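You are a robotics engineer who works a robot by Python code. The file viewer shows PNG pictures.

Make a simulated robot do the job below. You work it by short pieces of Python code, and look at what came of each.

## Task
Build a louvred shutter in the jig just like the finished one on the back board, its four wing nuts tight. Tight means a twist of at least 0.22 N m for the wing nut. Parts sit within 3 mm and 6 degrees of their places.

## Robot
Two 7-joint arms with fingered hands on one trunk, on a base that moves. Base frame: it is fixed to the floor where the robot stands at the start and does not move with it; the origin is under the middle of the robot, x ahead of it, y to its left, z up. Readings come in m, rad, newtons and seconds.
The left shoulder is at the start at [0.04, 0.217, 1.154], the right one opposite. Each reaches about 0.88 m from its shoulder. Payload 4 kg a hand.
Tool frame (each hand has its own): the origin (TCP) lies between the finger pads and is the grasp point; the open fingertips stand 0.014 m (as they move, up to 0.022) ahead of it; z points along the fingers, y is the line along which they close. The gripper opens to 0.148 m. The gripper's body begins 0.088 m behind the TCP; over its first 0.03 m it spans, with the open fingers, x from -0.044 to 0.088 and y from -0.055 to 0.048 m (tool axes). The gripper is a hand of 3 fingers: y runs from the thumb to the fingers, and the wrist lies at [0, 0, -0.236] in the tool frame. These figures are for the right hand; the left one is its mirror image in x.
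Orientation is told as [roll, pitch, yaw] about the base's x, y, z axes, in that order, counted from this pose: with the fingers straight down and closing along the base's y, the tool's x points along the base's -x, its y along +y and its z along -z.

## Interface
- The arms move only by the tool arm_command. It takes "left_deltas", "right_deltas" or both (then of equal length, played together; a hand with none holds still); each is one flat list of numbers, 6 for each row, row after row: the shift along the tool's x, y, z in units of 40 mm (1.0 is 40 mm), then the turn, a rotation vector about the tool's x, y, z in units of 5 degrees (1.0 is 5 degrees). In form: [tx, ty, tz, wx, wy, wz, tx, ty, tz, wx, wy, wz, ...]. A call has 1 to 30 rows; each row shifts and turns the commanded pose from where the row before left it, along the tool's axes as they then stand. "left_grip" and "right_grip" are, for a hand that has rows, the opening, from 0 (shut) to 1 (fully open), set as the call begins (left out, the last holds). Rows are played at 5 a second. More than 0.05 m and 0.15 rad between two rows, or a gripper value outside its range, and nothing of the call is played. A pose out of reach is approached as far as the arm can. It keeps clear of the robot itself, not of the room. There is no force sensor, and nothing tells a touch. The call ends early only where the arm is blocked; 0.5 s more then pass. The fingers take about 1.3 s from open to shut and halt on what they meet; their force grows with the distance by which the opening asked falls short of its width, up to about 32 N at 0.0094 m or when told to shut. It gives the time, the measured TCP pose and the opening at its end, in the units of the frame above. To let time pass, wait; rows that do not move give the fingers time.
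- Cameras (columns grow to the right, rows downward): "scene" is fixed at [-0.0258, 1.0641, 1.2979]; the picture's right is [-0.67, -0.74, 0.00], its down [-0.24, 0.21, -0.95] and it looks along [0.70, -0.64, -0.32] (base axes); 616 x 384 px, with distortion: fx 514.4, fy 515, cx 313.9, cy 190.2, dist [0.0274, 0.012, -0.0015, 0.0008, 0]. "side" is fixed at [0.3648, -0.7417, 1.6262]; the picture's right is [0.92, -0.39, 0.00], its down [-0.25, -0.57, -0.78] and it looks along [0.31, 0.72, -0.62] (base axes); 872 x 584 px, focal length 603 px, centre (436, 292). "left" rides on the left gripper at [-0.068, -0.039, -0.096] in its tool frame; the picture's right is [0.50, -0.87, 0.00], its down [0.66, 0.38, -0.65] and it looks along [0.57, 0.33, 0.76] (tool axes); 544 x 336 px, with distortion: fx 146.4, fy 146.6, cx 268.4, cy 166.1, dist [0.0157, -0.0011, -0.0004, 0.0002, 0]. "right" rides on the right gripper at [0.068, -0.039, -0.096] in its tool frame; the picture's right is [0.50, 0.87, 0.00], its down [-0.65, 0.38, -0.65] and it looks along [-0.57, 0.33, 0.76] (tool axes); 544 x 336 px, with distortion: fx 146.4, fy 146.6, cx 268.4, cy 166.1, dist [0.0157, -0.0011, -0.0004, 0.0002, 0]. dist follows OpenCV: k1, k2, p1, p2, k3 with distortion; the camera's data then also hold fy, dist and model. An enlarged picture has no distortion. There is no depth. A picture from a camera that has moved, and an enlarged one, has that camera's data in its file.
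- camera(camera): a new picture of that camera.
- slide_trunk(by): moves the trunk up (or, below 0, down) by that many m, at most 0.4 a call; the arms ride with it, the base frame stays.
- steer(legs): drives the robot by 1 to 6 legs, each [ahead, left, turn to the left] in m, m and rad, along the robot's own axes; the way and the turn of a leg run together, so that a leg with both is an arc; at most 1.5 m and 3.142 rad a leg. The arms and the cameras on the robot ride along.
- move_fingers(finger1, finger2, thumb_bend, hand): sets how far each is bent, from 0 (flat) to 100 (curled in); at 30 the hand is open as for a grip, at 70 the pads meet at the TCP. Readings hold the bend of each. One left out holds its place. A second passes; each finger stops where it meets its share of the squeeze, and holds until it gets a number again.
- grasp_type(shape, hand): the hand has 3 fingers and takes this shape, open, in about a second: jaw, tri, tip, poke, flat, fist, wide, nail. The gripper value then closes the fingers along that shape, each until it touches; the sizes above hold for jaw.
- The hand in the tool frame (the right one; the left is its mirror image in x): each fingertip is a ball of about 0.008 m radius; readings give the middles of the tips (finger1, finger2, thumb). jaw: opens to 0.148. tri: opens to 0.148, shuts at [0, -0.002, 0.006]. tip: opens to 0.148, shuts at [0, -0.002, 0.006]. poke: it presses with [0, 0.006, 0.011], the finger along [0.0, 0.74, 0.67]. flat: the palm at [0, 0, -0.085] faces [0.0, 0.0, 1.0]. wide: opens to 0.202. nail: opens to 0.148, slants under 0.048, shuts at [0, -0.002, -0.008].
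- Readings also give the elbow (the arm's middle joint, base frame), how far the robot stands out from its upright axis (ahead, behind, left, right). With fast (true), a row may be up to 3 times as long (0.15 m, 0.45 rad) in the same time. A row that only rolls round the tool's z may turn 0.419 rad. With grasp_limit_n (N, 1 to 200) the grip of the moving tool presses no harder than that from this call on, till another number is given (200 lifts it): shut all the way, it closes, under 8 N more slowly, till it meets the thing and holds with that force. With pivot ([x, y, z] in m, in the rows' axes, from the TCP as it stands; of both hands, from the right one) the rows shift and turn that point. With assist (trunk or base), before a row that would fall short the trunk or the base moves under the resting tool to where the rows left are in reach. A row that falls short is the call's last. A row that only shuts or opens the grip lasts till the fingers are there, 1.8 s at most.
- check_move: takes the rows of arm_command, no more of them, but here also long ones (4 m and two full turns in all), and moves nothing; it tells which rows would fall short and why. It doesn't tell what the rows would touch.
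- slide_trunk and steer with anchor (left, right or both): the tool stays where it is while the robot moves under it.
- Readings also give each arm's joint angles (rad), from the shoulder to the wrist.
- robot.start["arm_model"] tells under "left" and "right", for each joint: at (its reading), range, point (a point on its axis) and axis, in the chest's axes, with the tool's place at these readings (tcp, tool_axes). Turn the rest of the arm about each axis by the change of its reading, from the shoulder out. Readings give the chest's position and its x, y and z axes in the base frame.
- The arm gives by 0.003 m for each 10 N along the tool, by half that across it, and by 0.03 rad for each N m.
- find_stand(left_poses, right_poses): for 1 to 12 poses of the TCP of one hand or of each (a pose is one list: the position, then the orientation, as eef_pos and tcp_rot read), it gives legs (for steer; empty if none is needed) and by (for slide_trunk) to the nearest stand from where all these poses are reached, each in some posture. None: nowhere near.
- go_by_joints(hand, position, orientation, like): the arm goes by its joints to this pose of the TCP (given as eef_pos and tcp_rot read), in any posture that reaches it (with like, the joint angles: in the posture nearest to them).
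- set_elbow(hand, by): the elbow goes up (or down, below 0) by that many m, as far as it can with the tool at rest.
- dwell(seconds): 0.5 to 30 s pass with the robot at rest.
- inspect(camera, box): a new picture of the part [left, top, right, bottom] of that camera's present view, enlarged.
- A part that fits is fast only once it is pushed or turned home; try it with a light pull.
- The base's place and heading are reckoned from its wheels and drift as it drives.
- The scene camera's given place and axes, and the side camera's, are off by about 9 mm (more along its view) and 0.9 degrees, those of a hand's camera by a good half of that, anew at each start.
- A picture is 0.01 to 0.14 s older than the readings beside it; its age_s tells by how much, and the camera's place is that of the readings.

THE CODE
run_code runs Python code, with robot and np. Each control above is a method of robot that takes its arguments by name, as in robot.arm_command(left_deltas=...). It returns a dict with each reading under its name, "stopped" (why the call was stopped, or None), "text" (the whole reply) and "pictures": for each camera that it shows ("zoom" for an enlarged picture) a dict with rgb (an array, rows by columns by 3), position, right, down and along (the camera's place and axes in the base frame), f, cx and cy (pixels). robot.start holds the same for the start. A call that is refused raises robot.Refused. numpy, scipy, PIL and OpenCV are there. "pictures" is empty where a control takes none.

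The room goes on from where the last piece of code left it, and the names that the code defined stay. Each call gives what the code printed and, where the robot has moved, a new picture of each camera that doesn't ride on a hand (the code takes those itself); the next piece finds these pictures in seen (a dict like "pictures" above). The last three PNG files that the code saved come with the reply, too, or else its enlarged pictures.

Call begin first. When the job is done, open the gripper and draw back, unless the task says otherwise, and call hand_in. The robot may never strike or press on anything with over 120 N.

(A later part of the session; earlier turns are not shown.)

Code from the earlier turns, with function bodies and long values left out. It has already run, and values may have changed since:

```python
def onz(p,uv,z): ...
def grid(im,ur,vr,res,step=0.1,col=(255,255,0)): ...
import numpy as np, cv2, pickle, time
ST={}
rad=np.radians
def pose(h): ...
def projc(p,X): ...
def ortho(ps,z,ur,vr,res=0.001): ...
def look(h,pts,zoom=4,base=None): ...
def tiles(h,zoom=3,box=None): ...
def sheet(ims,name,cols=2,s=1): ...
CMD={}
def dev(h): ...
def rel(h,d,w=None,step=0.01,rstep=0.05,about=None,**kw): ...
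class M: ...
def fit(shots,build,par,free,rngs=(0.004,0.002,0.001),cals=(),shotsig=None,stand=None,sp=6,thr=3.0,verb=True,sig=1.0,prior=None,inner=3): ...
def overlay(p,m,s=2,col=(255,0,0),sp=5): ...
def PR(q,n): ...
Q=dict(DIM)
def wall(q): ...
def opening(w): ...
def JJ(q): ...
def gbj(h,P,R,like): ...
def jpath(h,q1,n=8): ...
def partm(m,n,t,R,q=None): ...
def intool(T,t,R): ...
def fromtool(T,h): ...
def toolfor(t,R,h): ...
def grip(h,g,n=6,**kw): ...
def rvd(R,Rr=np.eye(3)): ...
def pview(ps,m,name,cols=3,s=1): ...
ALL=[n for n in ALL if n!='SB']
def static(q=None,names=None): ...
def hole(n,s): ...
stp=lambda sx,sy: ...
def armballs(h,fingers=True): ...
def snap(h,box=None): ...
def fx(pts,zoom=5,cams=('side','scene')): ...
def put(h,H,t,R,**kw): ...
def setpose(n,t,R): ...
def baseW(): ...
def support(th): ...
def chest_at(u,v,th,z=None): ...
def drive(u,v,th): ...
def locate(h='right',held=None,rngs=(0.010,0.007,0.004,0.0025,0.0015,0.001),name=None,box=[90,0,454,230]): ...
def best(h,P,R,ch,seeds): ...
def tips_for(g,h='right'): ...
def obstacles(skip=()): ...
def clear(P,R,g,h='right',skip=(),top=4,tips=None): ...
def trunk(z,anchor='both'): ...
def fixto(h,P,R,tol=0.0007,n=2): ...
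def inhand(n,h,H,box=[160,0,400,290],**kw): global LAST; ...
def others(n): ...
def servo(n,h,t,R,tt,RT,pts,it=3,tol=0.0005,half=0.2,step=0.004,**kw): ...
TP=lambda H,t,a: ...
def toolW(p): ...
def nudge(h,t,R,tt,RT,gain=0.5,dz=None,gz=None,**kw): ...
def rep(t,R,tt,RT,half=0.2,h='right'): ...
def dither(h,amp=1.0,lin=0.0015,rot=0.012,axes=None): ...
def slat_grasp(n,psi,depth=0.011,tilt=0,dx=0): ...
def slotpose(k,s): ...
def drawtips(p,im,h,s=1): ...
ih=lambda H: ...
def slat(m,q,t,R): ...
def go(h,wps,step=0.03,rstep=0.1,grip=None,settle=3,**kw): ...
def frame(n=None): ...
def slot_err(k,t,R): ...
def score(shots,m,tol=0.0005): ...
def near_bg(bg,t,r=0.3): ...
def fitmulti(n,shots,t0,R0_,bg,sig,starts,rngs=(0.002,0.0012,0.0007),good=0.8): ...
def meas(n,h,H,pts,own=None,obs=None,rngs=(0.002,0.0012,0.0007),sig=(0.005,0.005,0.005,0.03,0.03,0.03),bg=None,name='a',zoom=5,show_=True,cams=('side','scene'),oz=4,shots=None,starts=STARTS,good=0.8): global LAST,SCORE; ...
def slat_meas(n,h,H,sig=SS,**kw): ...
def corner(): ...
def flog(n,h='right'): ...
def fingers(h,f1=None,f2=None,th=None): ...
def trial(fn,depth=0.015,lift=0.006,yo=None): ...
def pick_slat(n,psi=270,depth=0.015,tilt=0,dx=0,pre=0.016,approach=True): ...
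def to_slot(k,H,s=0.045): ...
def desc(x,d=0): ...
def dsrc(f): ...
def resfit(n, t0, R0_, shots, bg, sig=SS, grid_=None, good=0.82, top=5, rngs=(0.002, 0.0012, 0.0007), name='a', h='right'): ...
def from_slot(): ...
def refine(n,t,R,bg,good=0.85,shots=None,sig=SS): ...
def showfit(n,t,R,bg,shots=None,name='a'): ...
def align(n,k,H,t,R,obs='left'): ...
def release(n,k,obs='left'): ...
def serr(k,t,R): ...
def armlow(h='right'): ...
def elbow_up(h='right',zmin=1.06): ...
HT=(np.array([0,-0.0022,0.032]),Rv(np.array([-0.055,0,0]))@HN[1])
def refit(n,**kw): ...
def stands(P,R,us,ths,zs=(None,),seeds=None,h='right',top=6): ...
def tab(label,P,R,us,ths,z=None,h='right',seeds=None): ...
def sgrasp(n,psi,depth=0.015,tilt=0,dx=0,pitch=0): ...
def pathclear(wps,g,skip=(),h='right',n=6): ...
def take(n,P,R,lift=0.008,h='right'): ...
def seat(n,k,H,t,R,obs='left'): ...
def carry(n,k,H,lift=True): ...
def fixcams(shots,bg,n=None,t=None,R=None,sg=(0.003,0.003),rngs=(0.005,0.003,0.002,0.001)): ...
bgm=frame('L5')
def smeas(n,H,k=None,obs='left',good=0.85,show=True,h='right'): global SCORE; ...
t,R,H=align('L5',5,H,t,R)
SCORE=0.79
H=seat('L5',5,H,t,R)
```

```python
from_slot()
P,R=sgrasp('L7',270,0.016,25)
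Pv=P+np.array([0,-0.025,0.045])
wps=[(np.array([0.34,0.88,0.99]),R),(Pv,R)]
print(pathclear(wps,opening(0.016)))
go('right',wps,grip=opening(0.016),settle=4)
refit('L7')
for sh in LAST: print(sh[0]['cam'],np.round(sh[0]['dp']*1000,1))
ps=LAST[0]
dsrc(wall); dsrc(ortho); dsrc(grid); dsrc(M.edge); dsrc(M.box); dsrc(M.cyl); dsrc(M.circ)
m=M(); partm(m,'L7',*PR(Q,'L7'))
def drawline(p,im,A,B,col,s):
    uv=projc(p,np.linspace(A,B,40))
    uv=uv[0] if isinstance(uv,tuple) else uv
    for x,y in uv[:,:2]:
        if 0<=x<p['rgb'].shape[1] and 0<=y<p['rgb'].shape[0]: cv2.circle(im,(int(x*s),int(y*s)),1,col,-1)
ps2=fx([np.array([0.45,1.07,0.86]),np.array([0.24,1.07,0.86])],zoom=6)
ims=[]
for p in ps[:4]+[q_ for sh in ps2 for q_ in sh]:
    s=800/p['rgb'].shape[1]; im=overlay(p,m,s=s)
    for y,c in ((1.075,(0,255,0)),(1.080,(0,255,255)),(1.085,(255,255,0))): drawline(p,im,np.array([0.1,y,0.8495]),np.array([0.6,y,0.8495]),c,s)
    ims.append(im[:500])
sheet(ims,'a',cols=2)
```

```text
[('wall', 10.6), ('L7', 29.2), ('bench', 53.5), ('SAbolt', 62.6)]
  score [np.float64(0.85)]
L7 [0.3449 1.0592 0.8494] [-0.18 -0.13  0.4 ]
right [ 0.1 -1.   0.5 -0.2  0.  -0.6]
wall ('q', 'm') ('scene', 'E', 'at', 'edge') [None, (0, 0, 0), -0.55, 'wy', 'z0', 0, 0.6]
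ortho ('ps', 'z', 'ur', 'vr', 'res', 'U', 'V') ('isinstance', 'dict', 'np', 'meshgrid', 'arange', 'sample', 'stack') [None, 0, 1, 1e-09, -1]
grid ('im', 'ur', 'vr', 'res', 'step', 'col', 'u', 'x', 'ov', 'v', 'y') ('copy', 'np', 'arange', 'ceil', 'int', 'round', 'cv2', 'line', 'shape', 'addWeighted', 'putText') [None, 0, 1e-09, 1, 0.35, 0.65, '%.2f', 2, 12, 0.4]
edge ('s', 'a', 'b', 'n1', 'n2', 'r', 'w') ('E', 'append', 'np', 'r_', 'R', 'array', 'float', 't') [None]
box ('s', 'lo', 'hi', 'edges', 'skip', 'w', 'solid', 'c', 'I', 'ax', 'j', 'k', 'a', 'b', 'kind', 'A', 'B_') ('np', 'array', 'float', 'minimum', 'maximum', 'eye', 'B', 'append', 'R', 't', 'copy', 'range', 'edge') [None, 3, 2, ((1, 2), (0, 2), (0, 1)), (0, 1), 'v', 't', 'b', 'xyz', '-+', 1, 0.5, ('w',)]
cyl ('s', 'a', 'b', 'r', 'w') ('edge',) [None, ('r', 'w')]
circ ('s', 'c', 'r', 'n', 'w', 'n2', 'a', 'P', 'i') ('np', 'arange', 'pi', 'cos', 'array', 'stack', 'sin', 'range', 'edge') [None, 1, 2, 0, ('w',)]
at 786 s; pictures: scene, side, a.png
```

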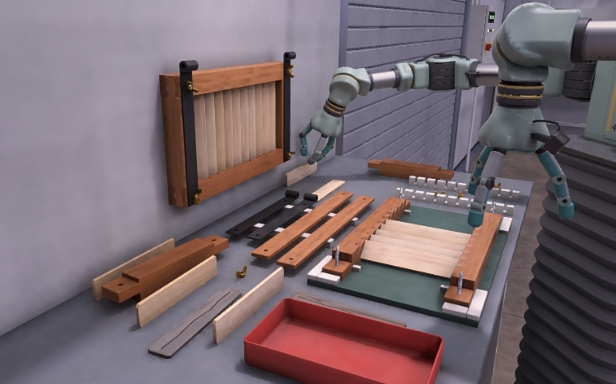

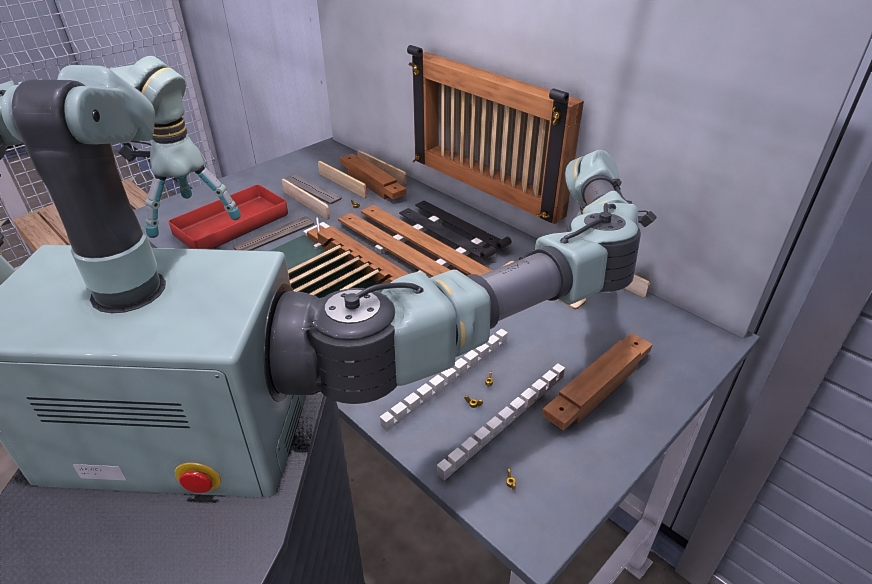

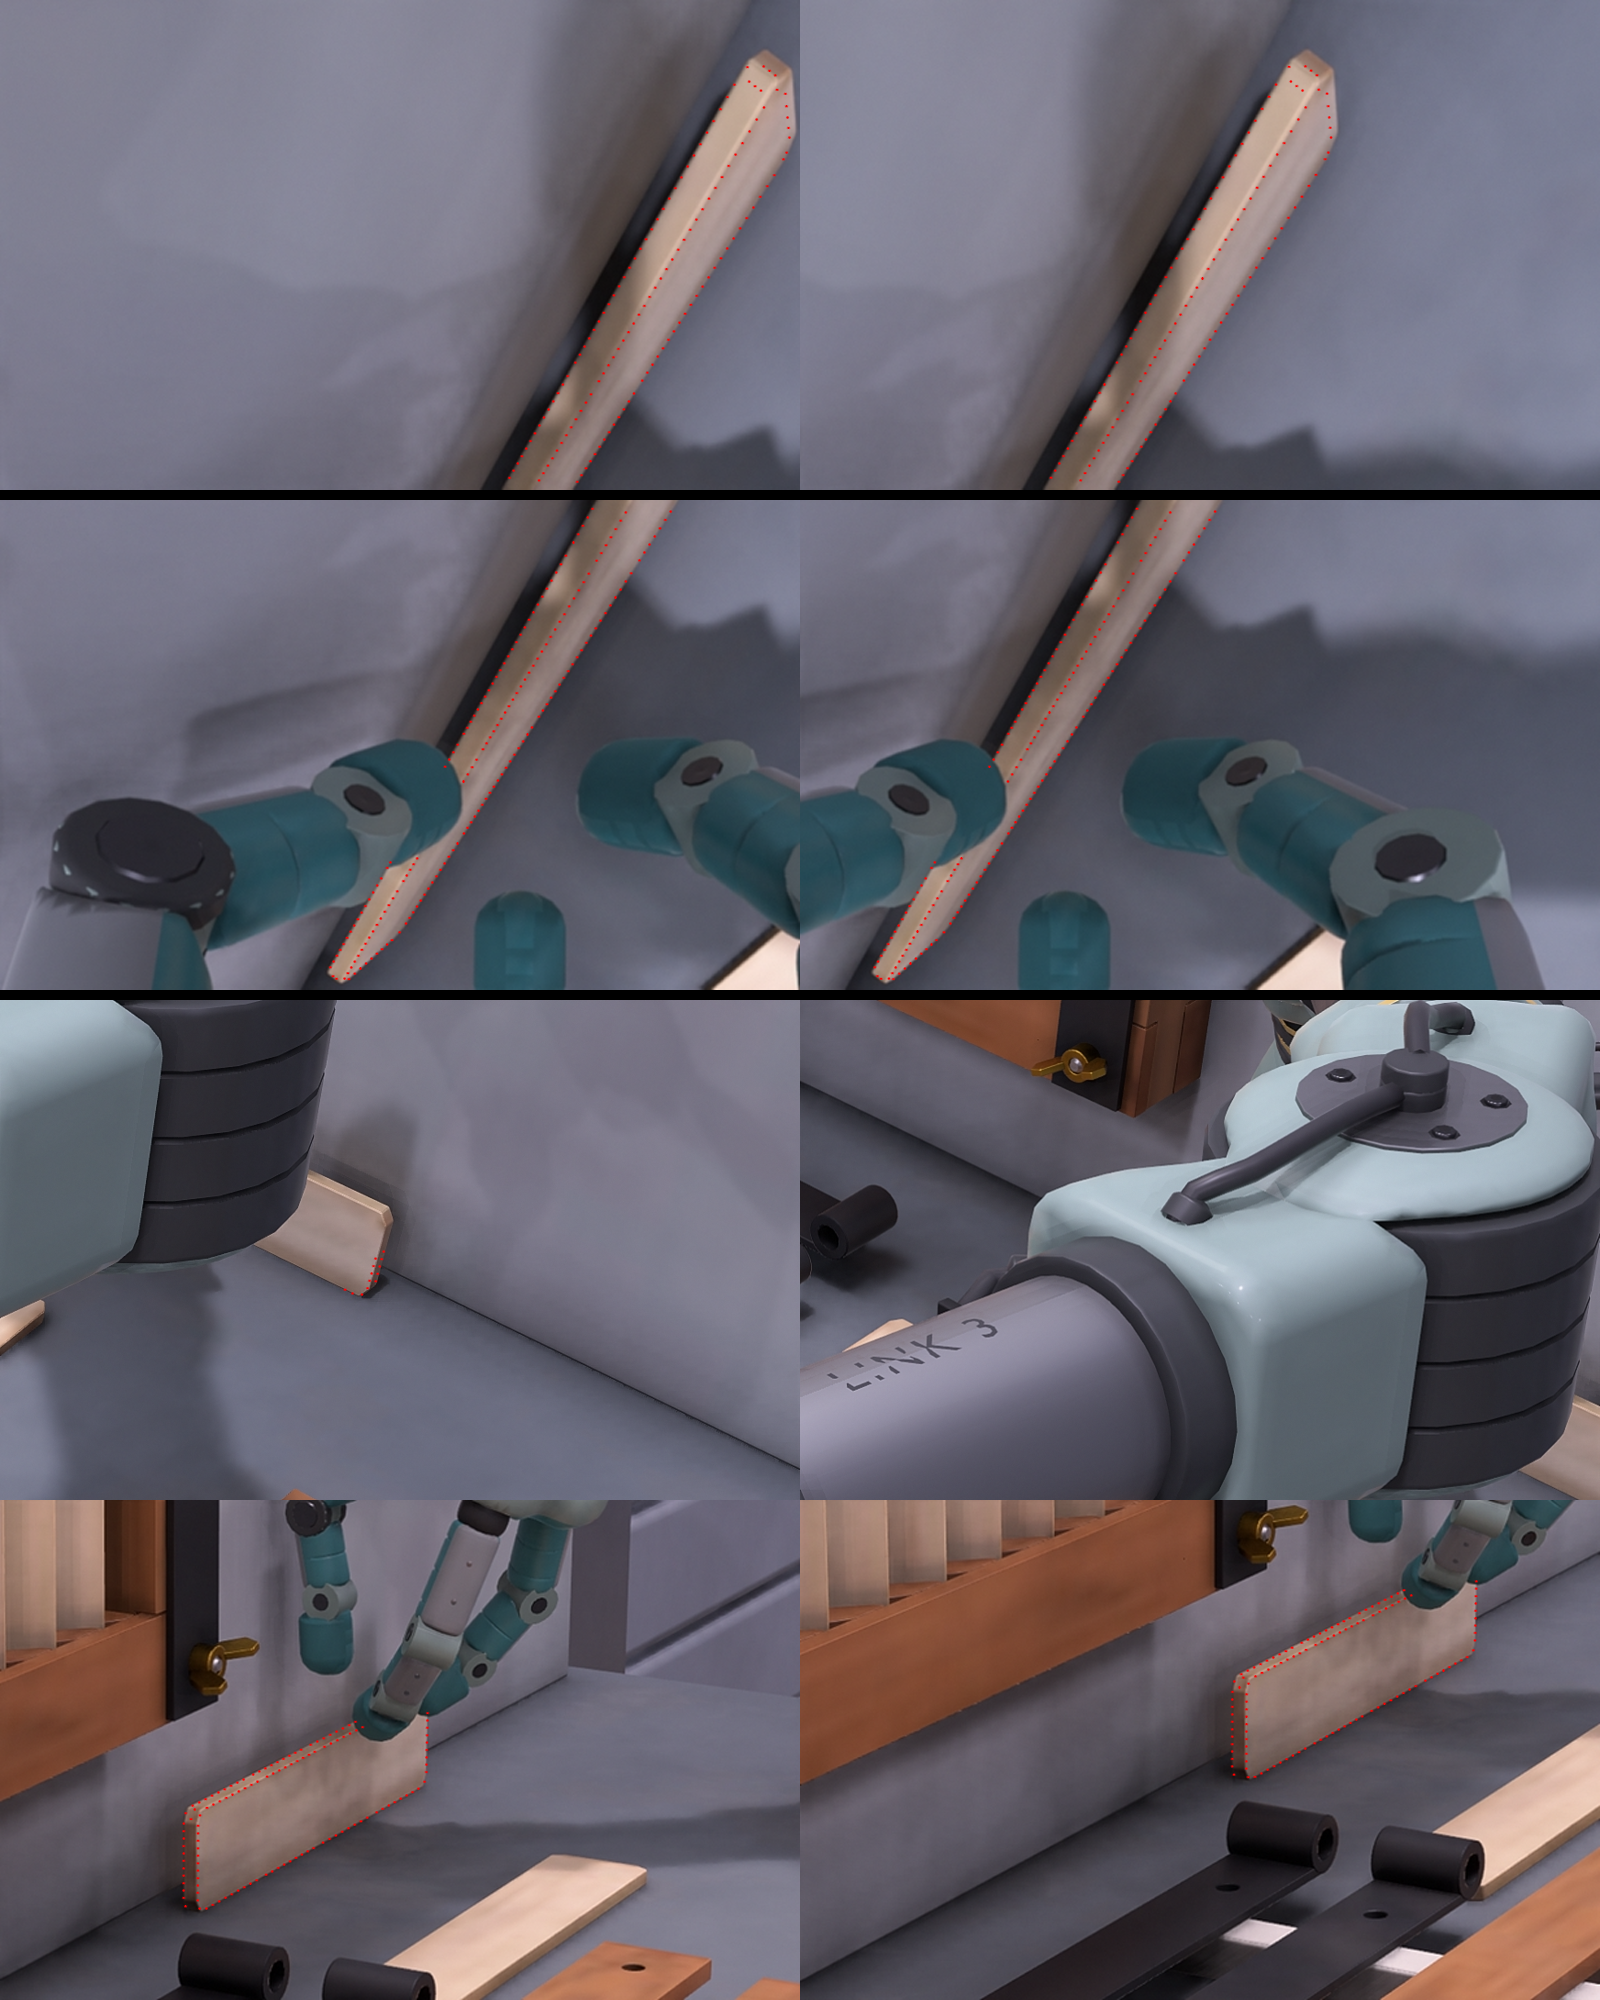

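```python
p=ps2[0][0]; s=800/872
for uv in [(500,325),(790,464)]: print(onz(p,np.array(uv)/s,0.8495))
p=ps[1]; s=800/544
for uv in [(465,10),(350,215),(225,480)]: print(onz(p,np.array(uv)/s,0.8495))
a=ortho(ps,0.8495,(0.2,0.5),(1.02,1.11),0.0002)
b=ortho(ps2[0],0.8495,(0.3,0.6),(1.02,1.11),0.0002)
c=ortho(ps2[1],0.8495,(0.1,0.4),(1.02,1.11),0.0002)
sheet([grid(a,(0.2,0.5),(1.02,1.11),0.0002,0.02),grid(b,(0.3,0.6),(1.02,1.11),0.0002,0.02),grid(c,(0.1,0.4),(1.02,1.11),0.0002,0.02)],'a',cols=1)
```

```text
[0.4877 1.0786 0.8495]
[0.5986 1.0795 0.8495]
[0.4537 1.0828 0.8495]
[0.4165 1.0836 0.8495]
[0.3497 1.079  0.8495]
at 786 s; pictures: a.png
```

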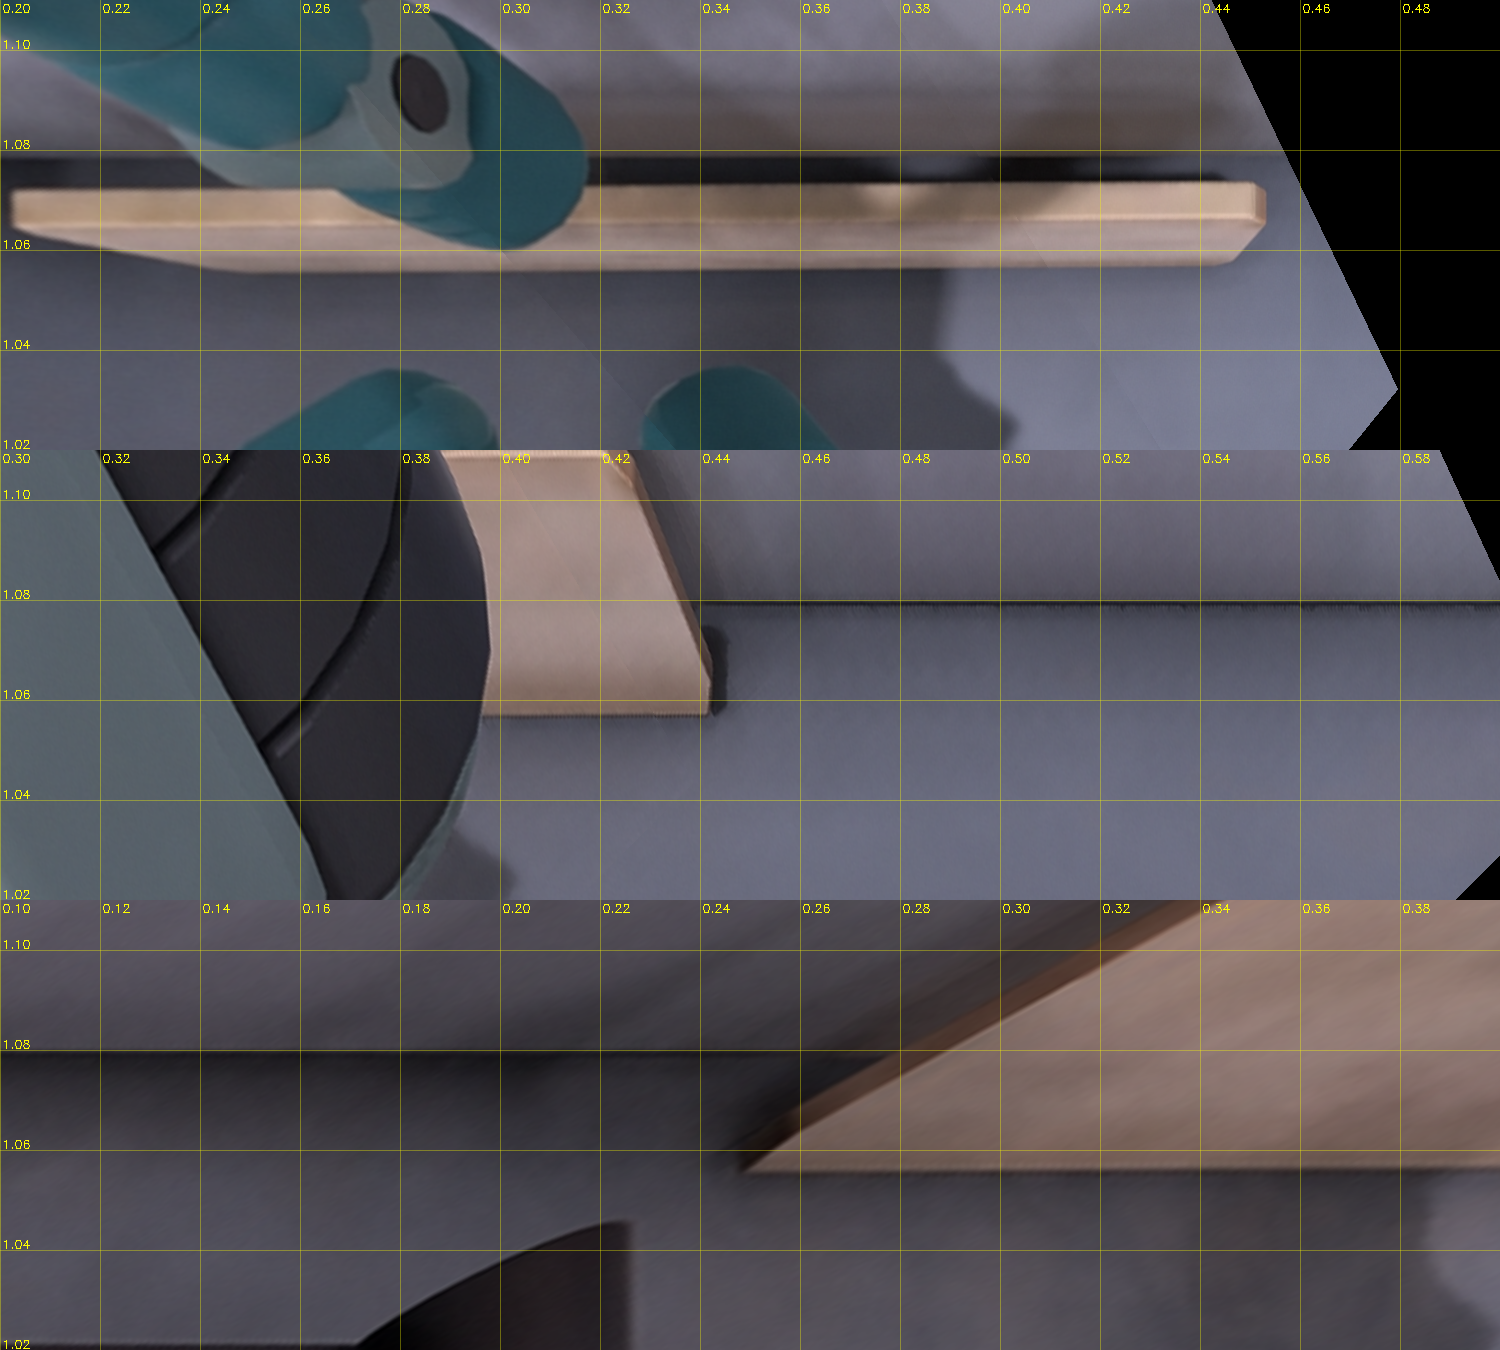

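```python
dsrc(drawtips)
_,R7=sgrasp('L7',270,0.016,37)
rel('right',np.array([0,-0.01,0.005]),settle=0)
grip('right',opening(0.012),n=6)
tips=np.array(ST['right_fingertips']); print(tips, np.linalg.norm(tips[:2].mean(0)-tips[2]))
def P_for_T(v,z,u=Q['L7x']): return np.array([u,v,Q['z0']+z])-R7@tips[2]
PA=P_for_T(1.066,0.054)
print(pathclear([(PA+np.array([0,-0.02,0.01]),R7),(PA,R7)],opening(0.012)), clear(P_for_T(1.068,0.047),R7,opening(0.012)))
go('right',[(PA+np.array([0,-0.02,0.01]),R7),(PA,R7)],step=0.01,settle=4)
def tipview(pts,h='right',zoom=6,m=None,name='a',cams=('side','scene'),own=None):
    sh=fx(pts,zoom=zoom,cams=cams); ps=[p for s in sh for p in s]
    if own is not None: ps+=look(h,own,zoom=4)
    P,R=pose(h); T=np.array(ST[h+'_fingertips'])@R.T+P
    ims=[]
    for p in ps:
        s=800/p['rgb'].shape[1]; im=overlay(p,m or M(),s=s) if m is not None else cv2.resize(p['rgb'],None,fx=s,fy=s,interpolation=cv2.INTER_CUBIC)
        drawtips(p,im,h,s); ims.append(im[:536])
    sheet(ims,name,cols=2); return T
m=M(); partm(m,'L7',*PR(Q,'L7'))
print(tipview([np.array([0.345,1.06,0.89])],m=m,own=[np.array([0.345,1.06,0.89])]),dev('right'))
```

```text
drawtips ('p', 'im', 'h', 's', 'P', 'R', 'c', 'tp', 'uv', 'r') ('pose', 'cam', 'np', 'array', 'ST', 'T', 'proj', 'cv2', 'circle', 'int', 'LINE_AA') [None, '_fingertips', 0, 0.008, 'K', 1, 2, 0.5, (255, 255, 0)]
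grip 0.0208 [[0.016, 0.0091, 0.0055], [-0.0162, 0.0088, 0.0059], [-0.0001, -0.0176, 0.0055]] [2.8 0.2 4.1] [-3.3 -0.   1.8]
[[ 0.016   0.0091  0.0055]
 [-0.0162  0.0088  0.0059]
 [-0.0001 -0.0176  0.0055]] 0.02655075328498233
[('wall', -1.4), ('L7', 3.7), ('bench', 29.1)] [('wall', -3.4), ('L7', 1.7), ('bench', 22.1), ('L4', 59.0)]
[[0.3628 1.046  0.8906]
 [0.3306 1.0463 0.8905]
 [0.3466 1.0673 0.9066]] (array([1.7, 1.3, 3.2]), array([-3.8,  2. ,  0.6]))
at 791 s; pictures: scene, side, a.png
```

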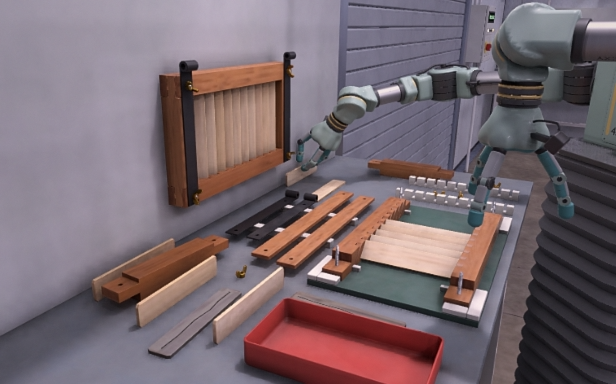

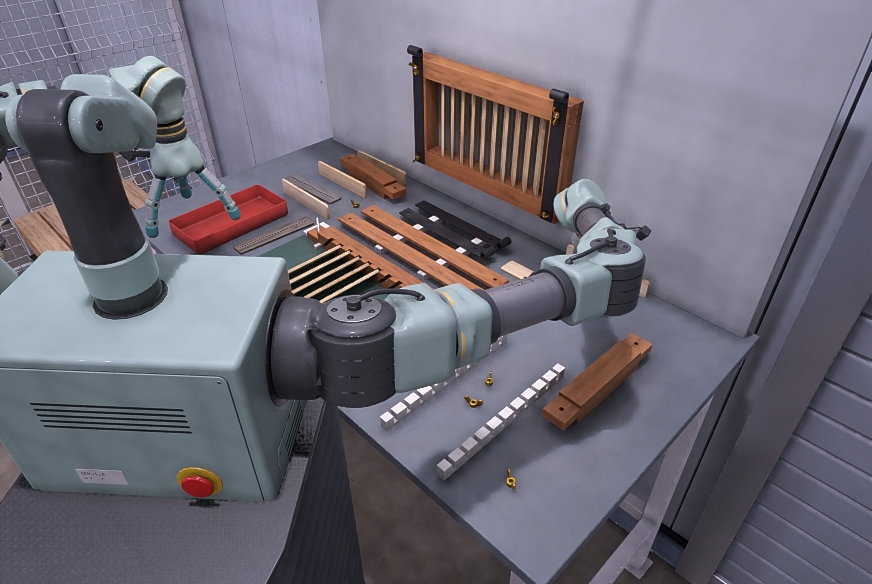

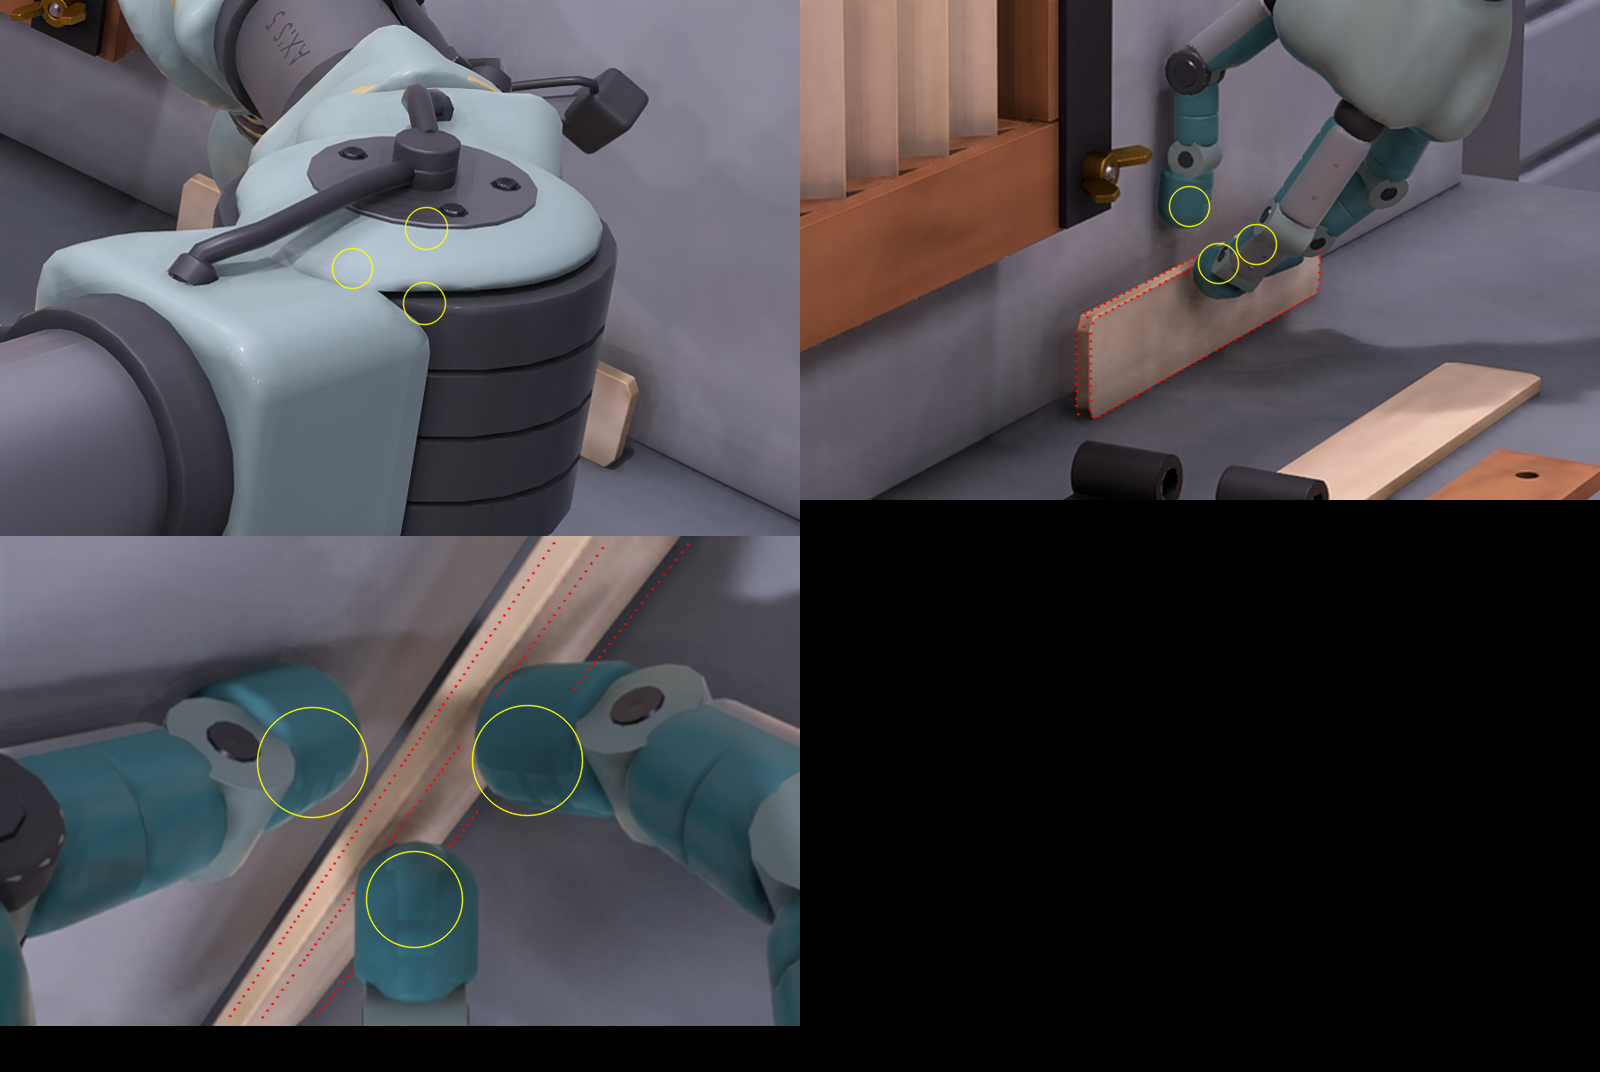

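```python
def relfit(n,h='right',box=[150,0,390,260],sig=(0.004,0.004,0.004,0.004,0.004,0.01),t0=None,R0_=None,starts=None,good=0.85,name='a',show=True):
    # part pose as seen from the hand with no camera correction; returns part pose in W_nominal and the tool pose of the pictures
    ps=tiles(h,zoom=3,box=box)
    if t0 is None: t0,R0_=PR(Q,n)
    bg=M()
    st=starts or [(0,0,0,0,0,0),(0,0.002,0,0,0,0),(0,-0.002,0,0,0,0),(0,0,0.003,0,0,0),(0,0,-0.003,0,0,0),(0,0.002,0.003,0,0,0),(0.003,0,0,0,0,0),(-0.003,0,0,0,0,0)]
    r=fitmulti(n,[ps],t0,R0_,bg,sig,st,(0.003,0.0015,0.0007),good)
    print('  relfit',[round(float(x[0]),2) for x in r],np.round((r[0][1]-t0)*1000,1),rvd(r[0][2],R0_))
    if show: showfit(n,r[0][1],r[0][2],bg,shots=[ps],name=name)
    return r[0][1],r[0][2],toolW(ps[0])
t,R,T=relfit('L7')
tp=np.array(ST['right_fingertips'])@T[1].T+T[0]
print(np.round((tp-t)@R*1000,1))
```

```text
relfit [0.92] [1.3 1.7 0.7] [-0.12  0.35  0.07]
[[ 17.3 -14.9  42. ]
 [-14.9 -14.4  41.7]
 [  1.2   6.4  57.9]]
at 791 s; pictures: a.png
```

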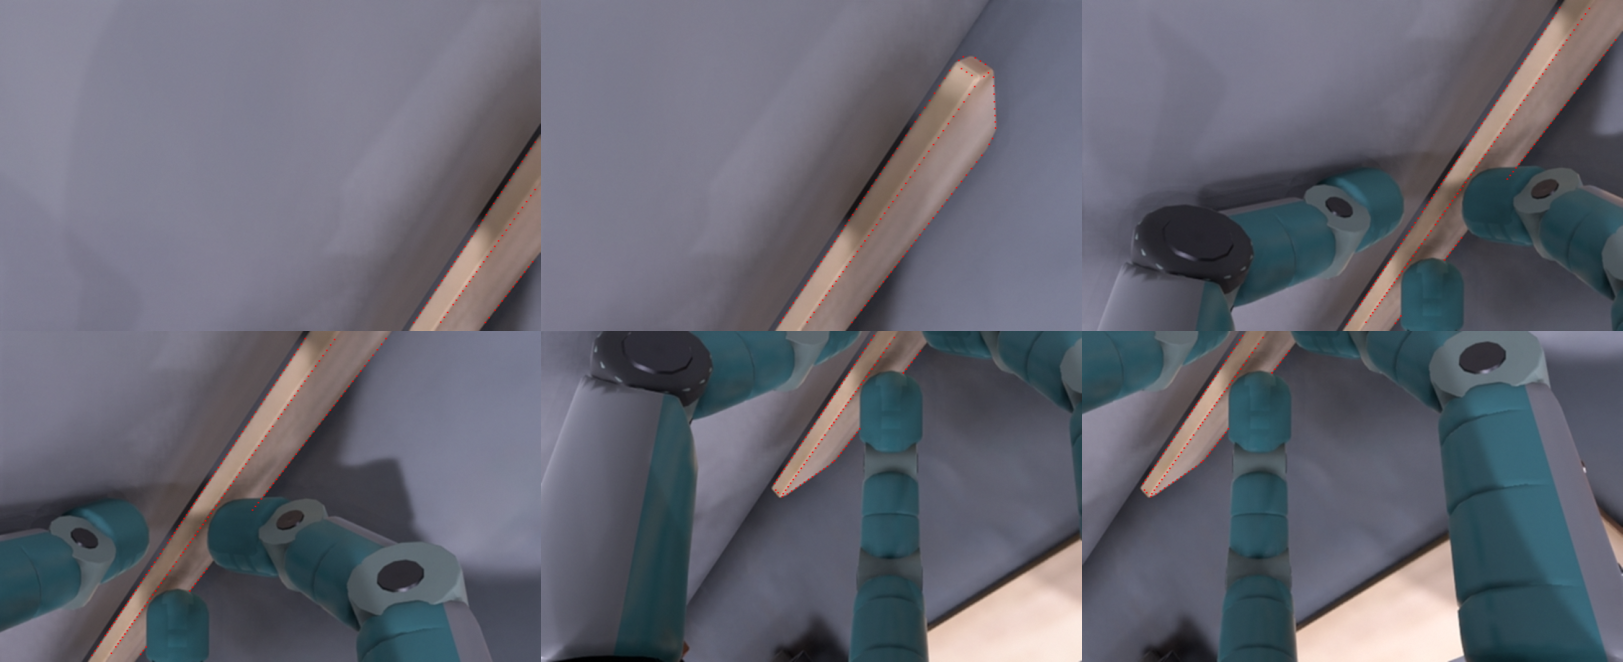

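```python
rel('right',np.array([0,0.002,-0.009]),step=0.003,settle=2)
rel('right',np.array([0,0.0,-0.0035]),step=0.0012,settle=2)
print(np.array(ST['right_fingertips']),dev('right'))
rel('right',np.array([0,-0.007,-0.0065]),step=0.0015,settle=3)
print(tipview([np.array([0.345,1.06,0.89])],m=m,own=[np.array([0.345,1.06,0.89])]),dev('right'),ST['right_fingertips'])
```

```text
[[ 0.016   0.0091  0.0055]
 [-0.0162  0.0088  0.0059]
 [ 0.0002 -0.0188  0.0061]] (array([ 2.6, -0.2,  3.1]), array([-3.8,  2. ,  0.6]))
[[0.3635 1.0403 0.8716]
 [0.3313 1.0405 0.8715]
 [0.3475 1.0629 0.8879]] (array([2.3, 0.5, 3.2]), array([-3.8,  2. ,  0.6])) [[0.016, 0.0091, 0.0055], [-0.0162, 0.0088, 0.0059], [0.0002, -0.0188, 0.0061]]
at 796 s; pictures: scene, side, a.png
```

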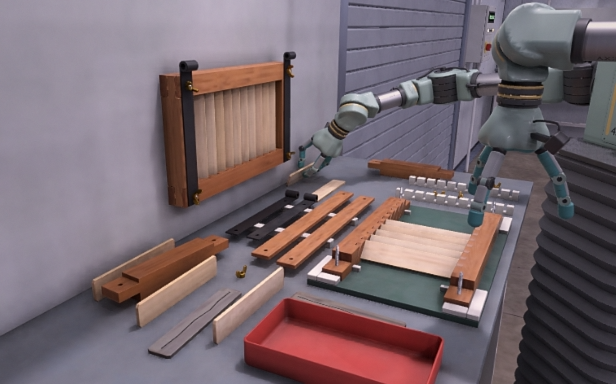

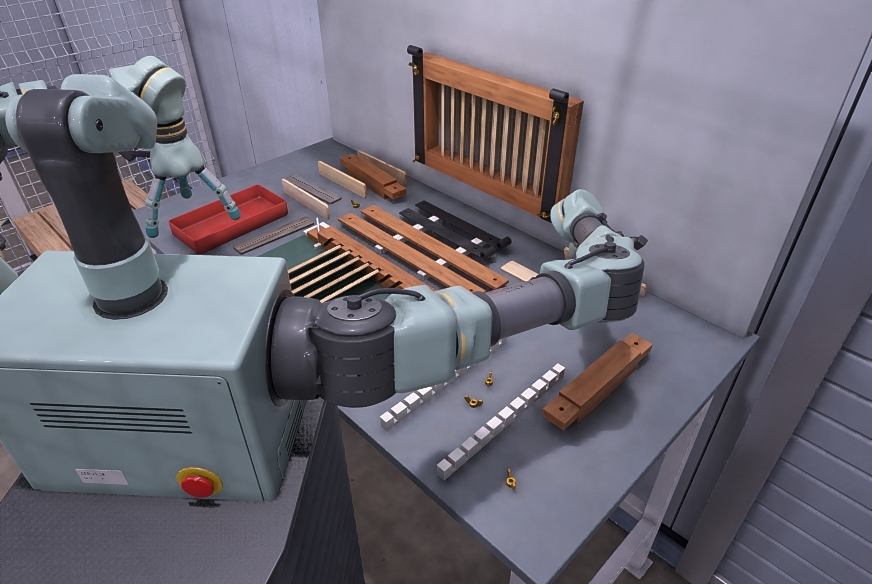

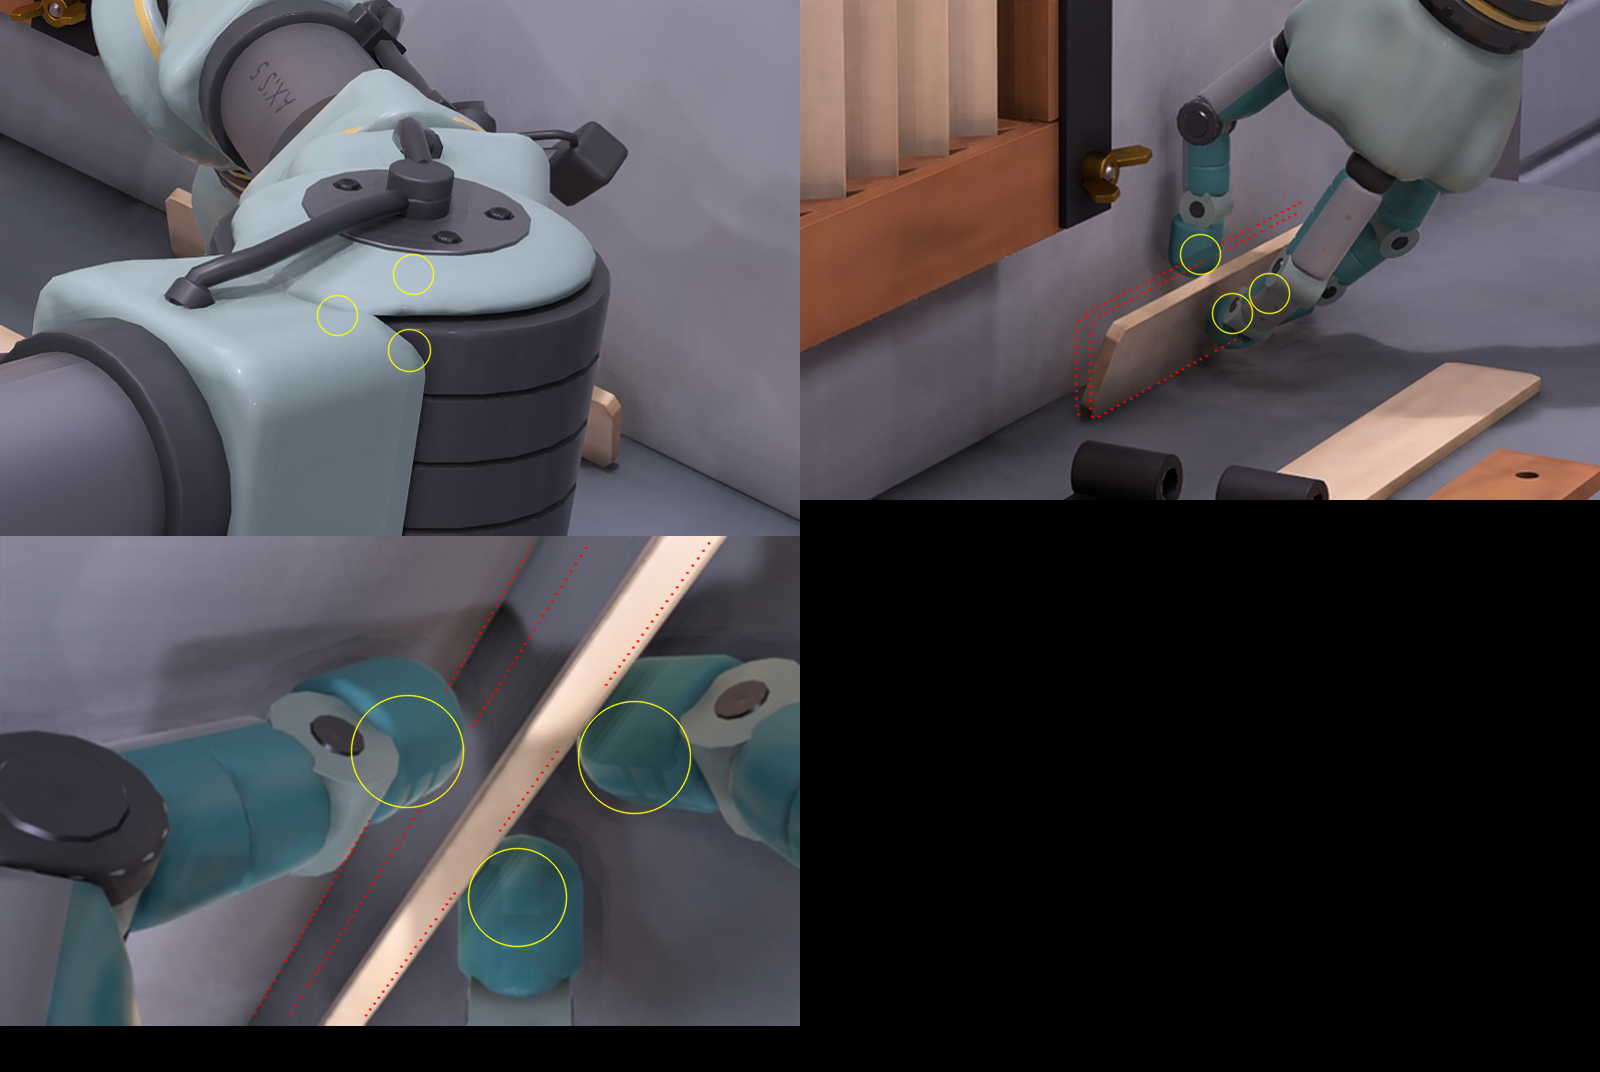

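```python
rel('right',np.array([-0.001,-0.002,-0.005]),step=0.0015,settle=3)
grip('right',opening(0.0045),n=10,grasp_limit_n=200)
ALL.remove('L7')
rel('right',np.array([0,-0.003,0.008]),step=0.003)
t,R,H=slat_meas('L7','right',(np.array([0,-0.003,0.031]),HT[1]),rngs=(0.003,0.0015,0.0007),good=0.8); print(t)
```

```text
grip 0.0149 [[0.0061, 0.0053, 0.0017], [-0.0066, 0.005, 0.0017], [0.0001, -0.0126, 0.0041]] [ 2.8 -0.7  5.4] [-1.8  2.   0.6]
  score [np.float64(0.69), np.float64(0.68), np.float64(0.66), np.float64(0.65), np.float64(0.65)]
  in hand [-0.2 -1.9 40.3] [-2.63  0.4   0.73] [[0.0043, 0.0046, 0.0017], [-0.0066, 0.005, 0.0017], [-0.0002, -0.0125, 0.0051]]
[0.347  1.0668 0.8547]
at 802 s; pictures: scene, side, a.png
```

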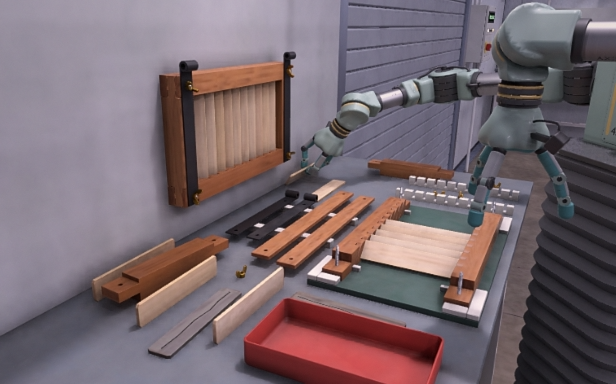

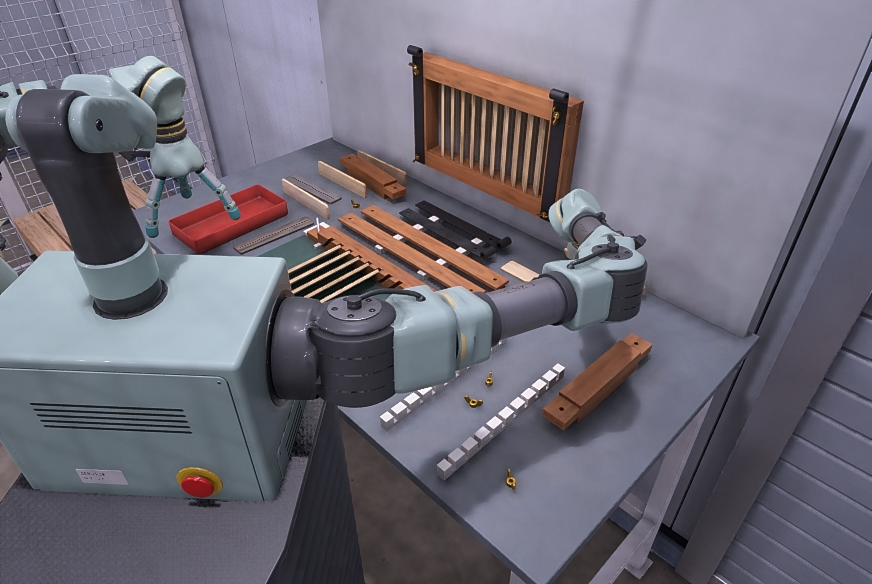

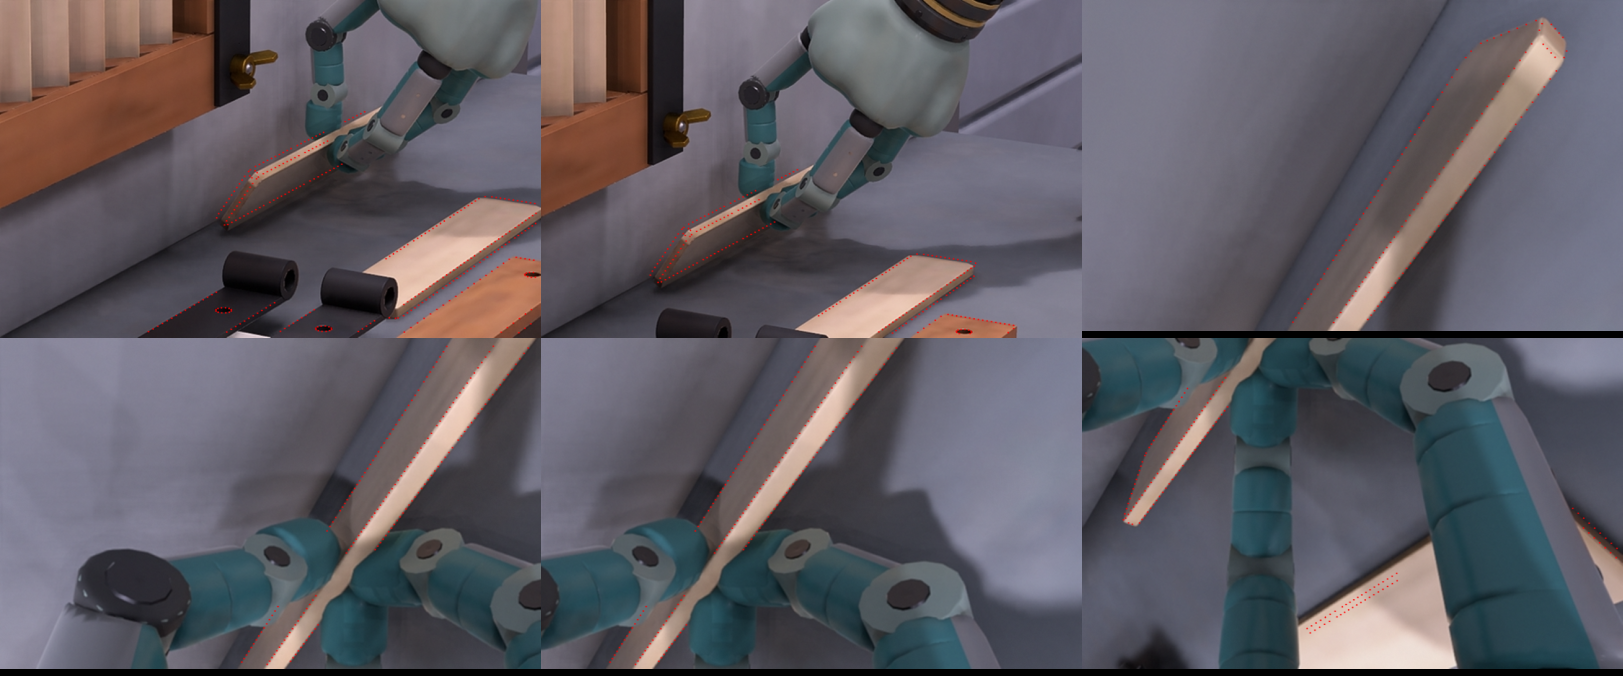

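```python
rel('right',np.array([0,-0.03,-0.001]),step=0.003,settle=2); print(ST['right_fingertips'])
tb,Rb=fromtool(CMD['right'],H)
rel('right',np.array([0,-0.035,0]),w=np.array([-rad(20),0,0]),about=tb,step=0.003,rstep=0.025,settle=3); print(ST['right_fingertips'],CMD['right'][1][:,2])
t,R,H=slat_meas('L7','right',H,rngs=(0.003,0.0015,0.0007),good=0.8); print(t,rvd(R))
```

```text
[[0.0087, 0.0074, 0.0045], [-0.0098, 0.0068, 0.0048], [-0.0006, -0.0131, 0.0056]]
[[0.0106, 0.0068, 0.0054], [-0.0117, 0.0075, 0.0063], [-0.0006, -0.0131, 0.0056]] [-0.0042  0.2924 -0.9563]
  score [np.float64(0.7), np.float64(0.65), np.float64(0.6), np.float64(0.53), np.float64(0.52)]
  in hand [-0.5 -5.4 45.2] [ 3.76 -0.1  -0.75] [[0.0106, 0.0068, 0.0054], [-0.0117, 0.0075, 0.0063], [-0.0006, -0.0131, 0.0056]]
[0.3464 1.0048 0.8498] [20.63  0.23  1.1 ]
at 809 s; pictures: scene, side, a.png
```

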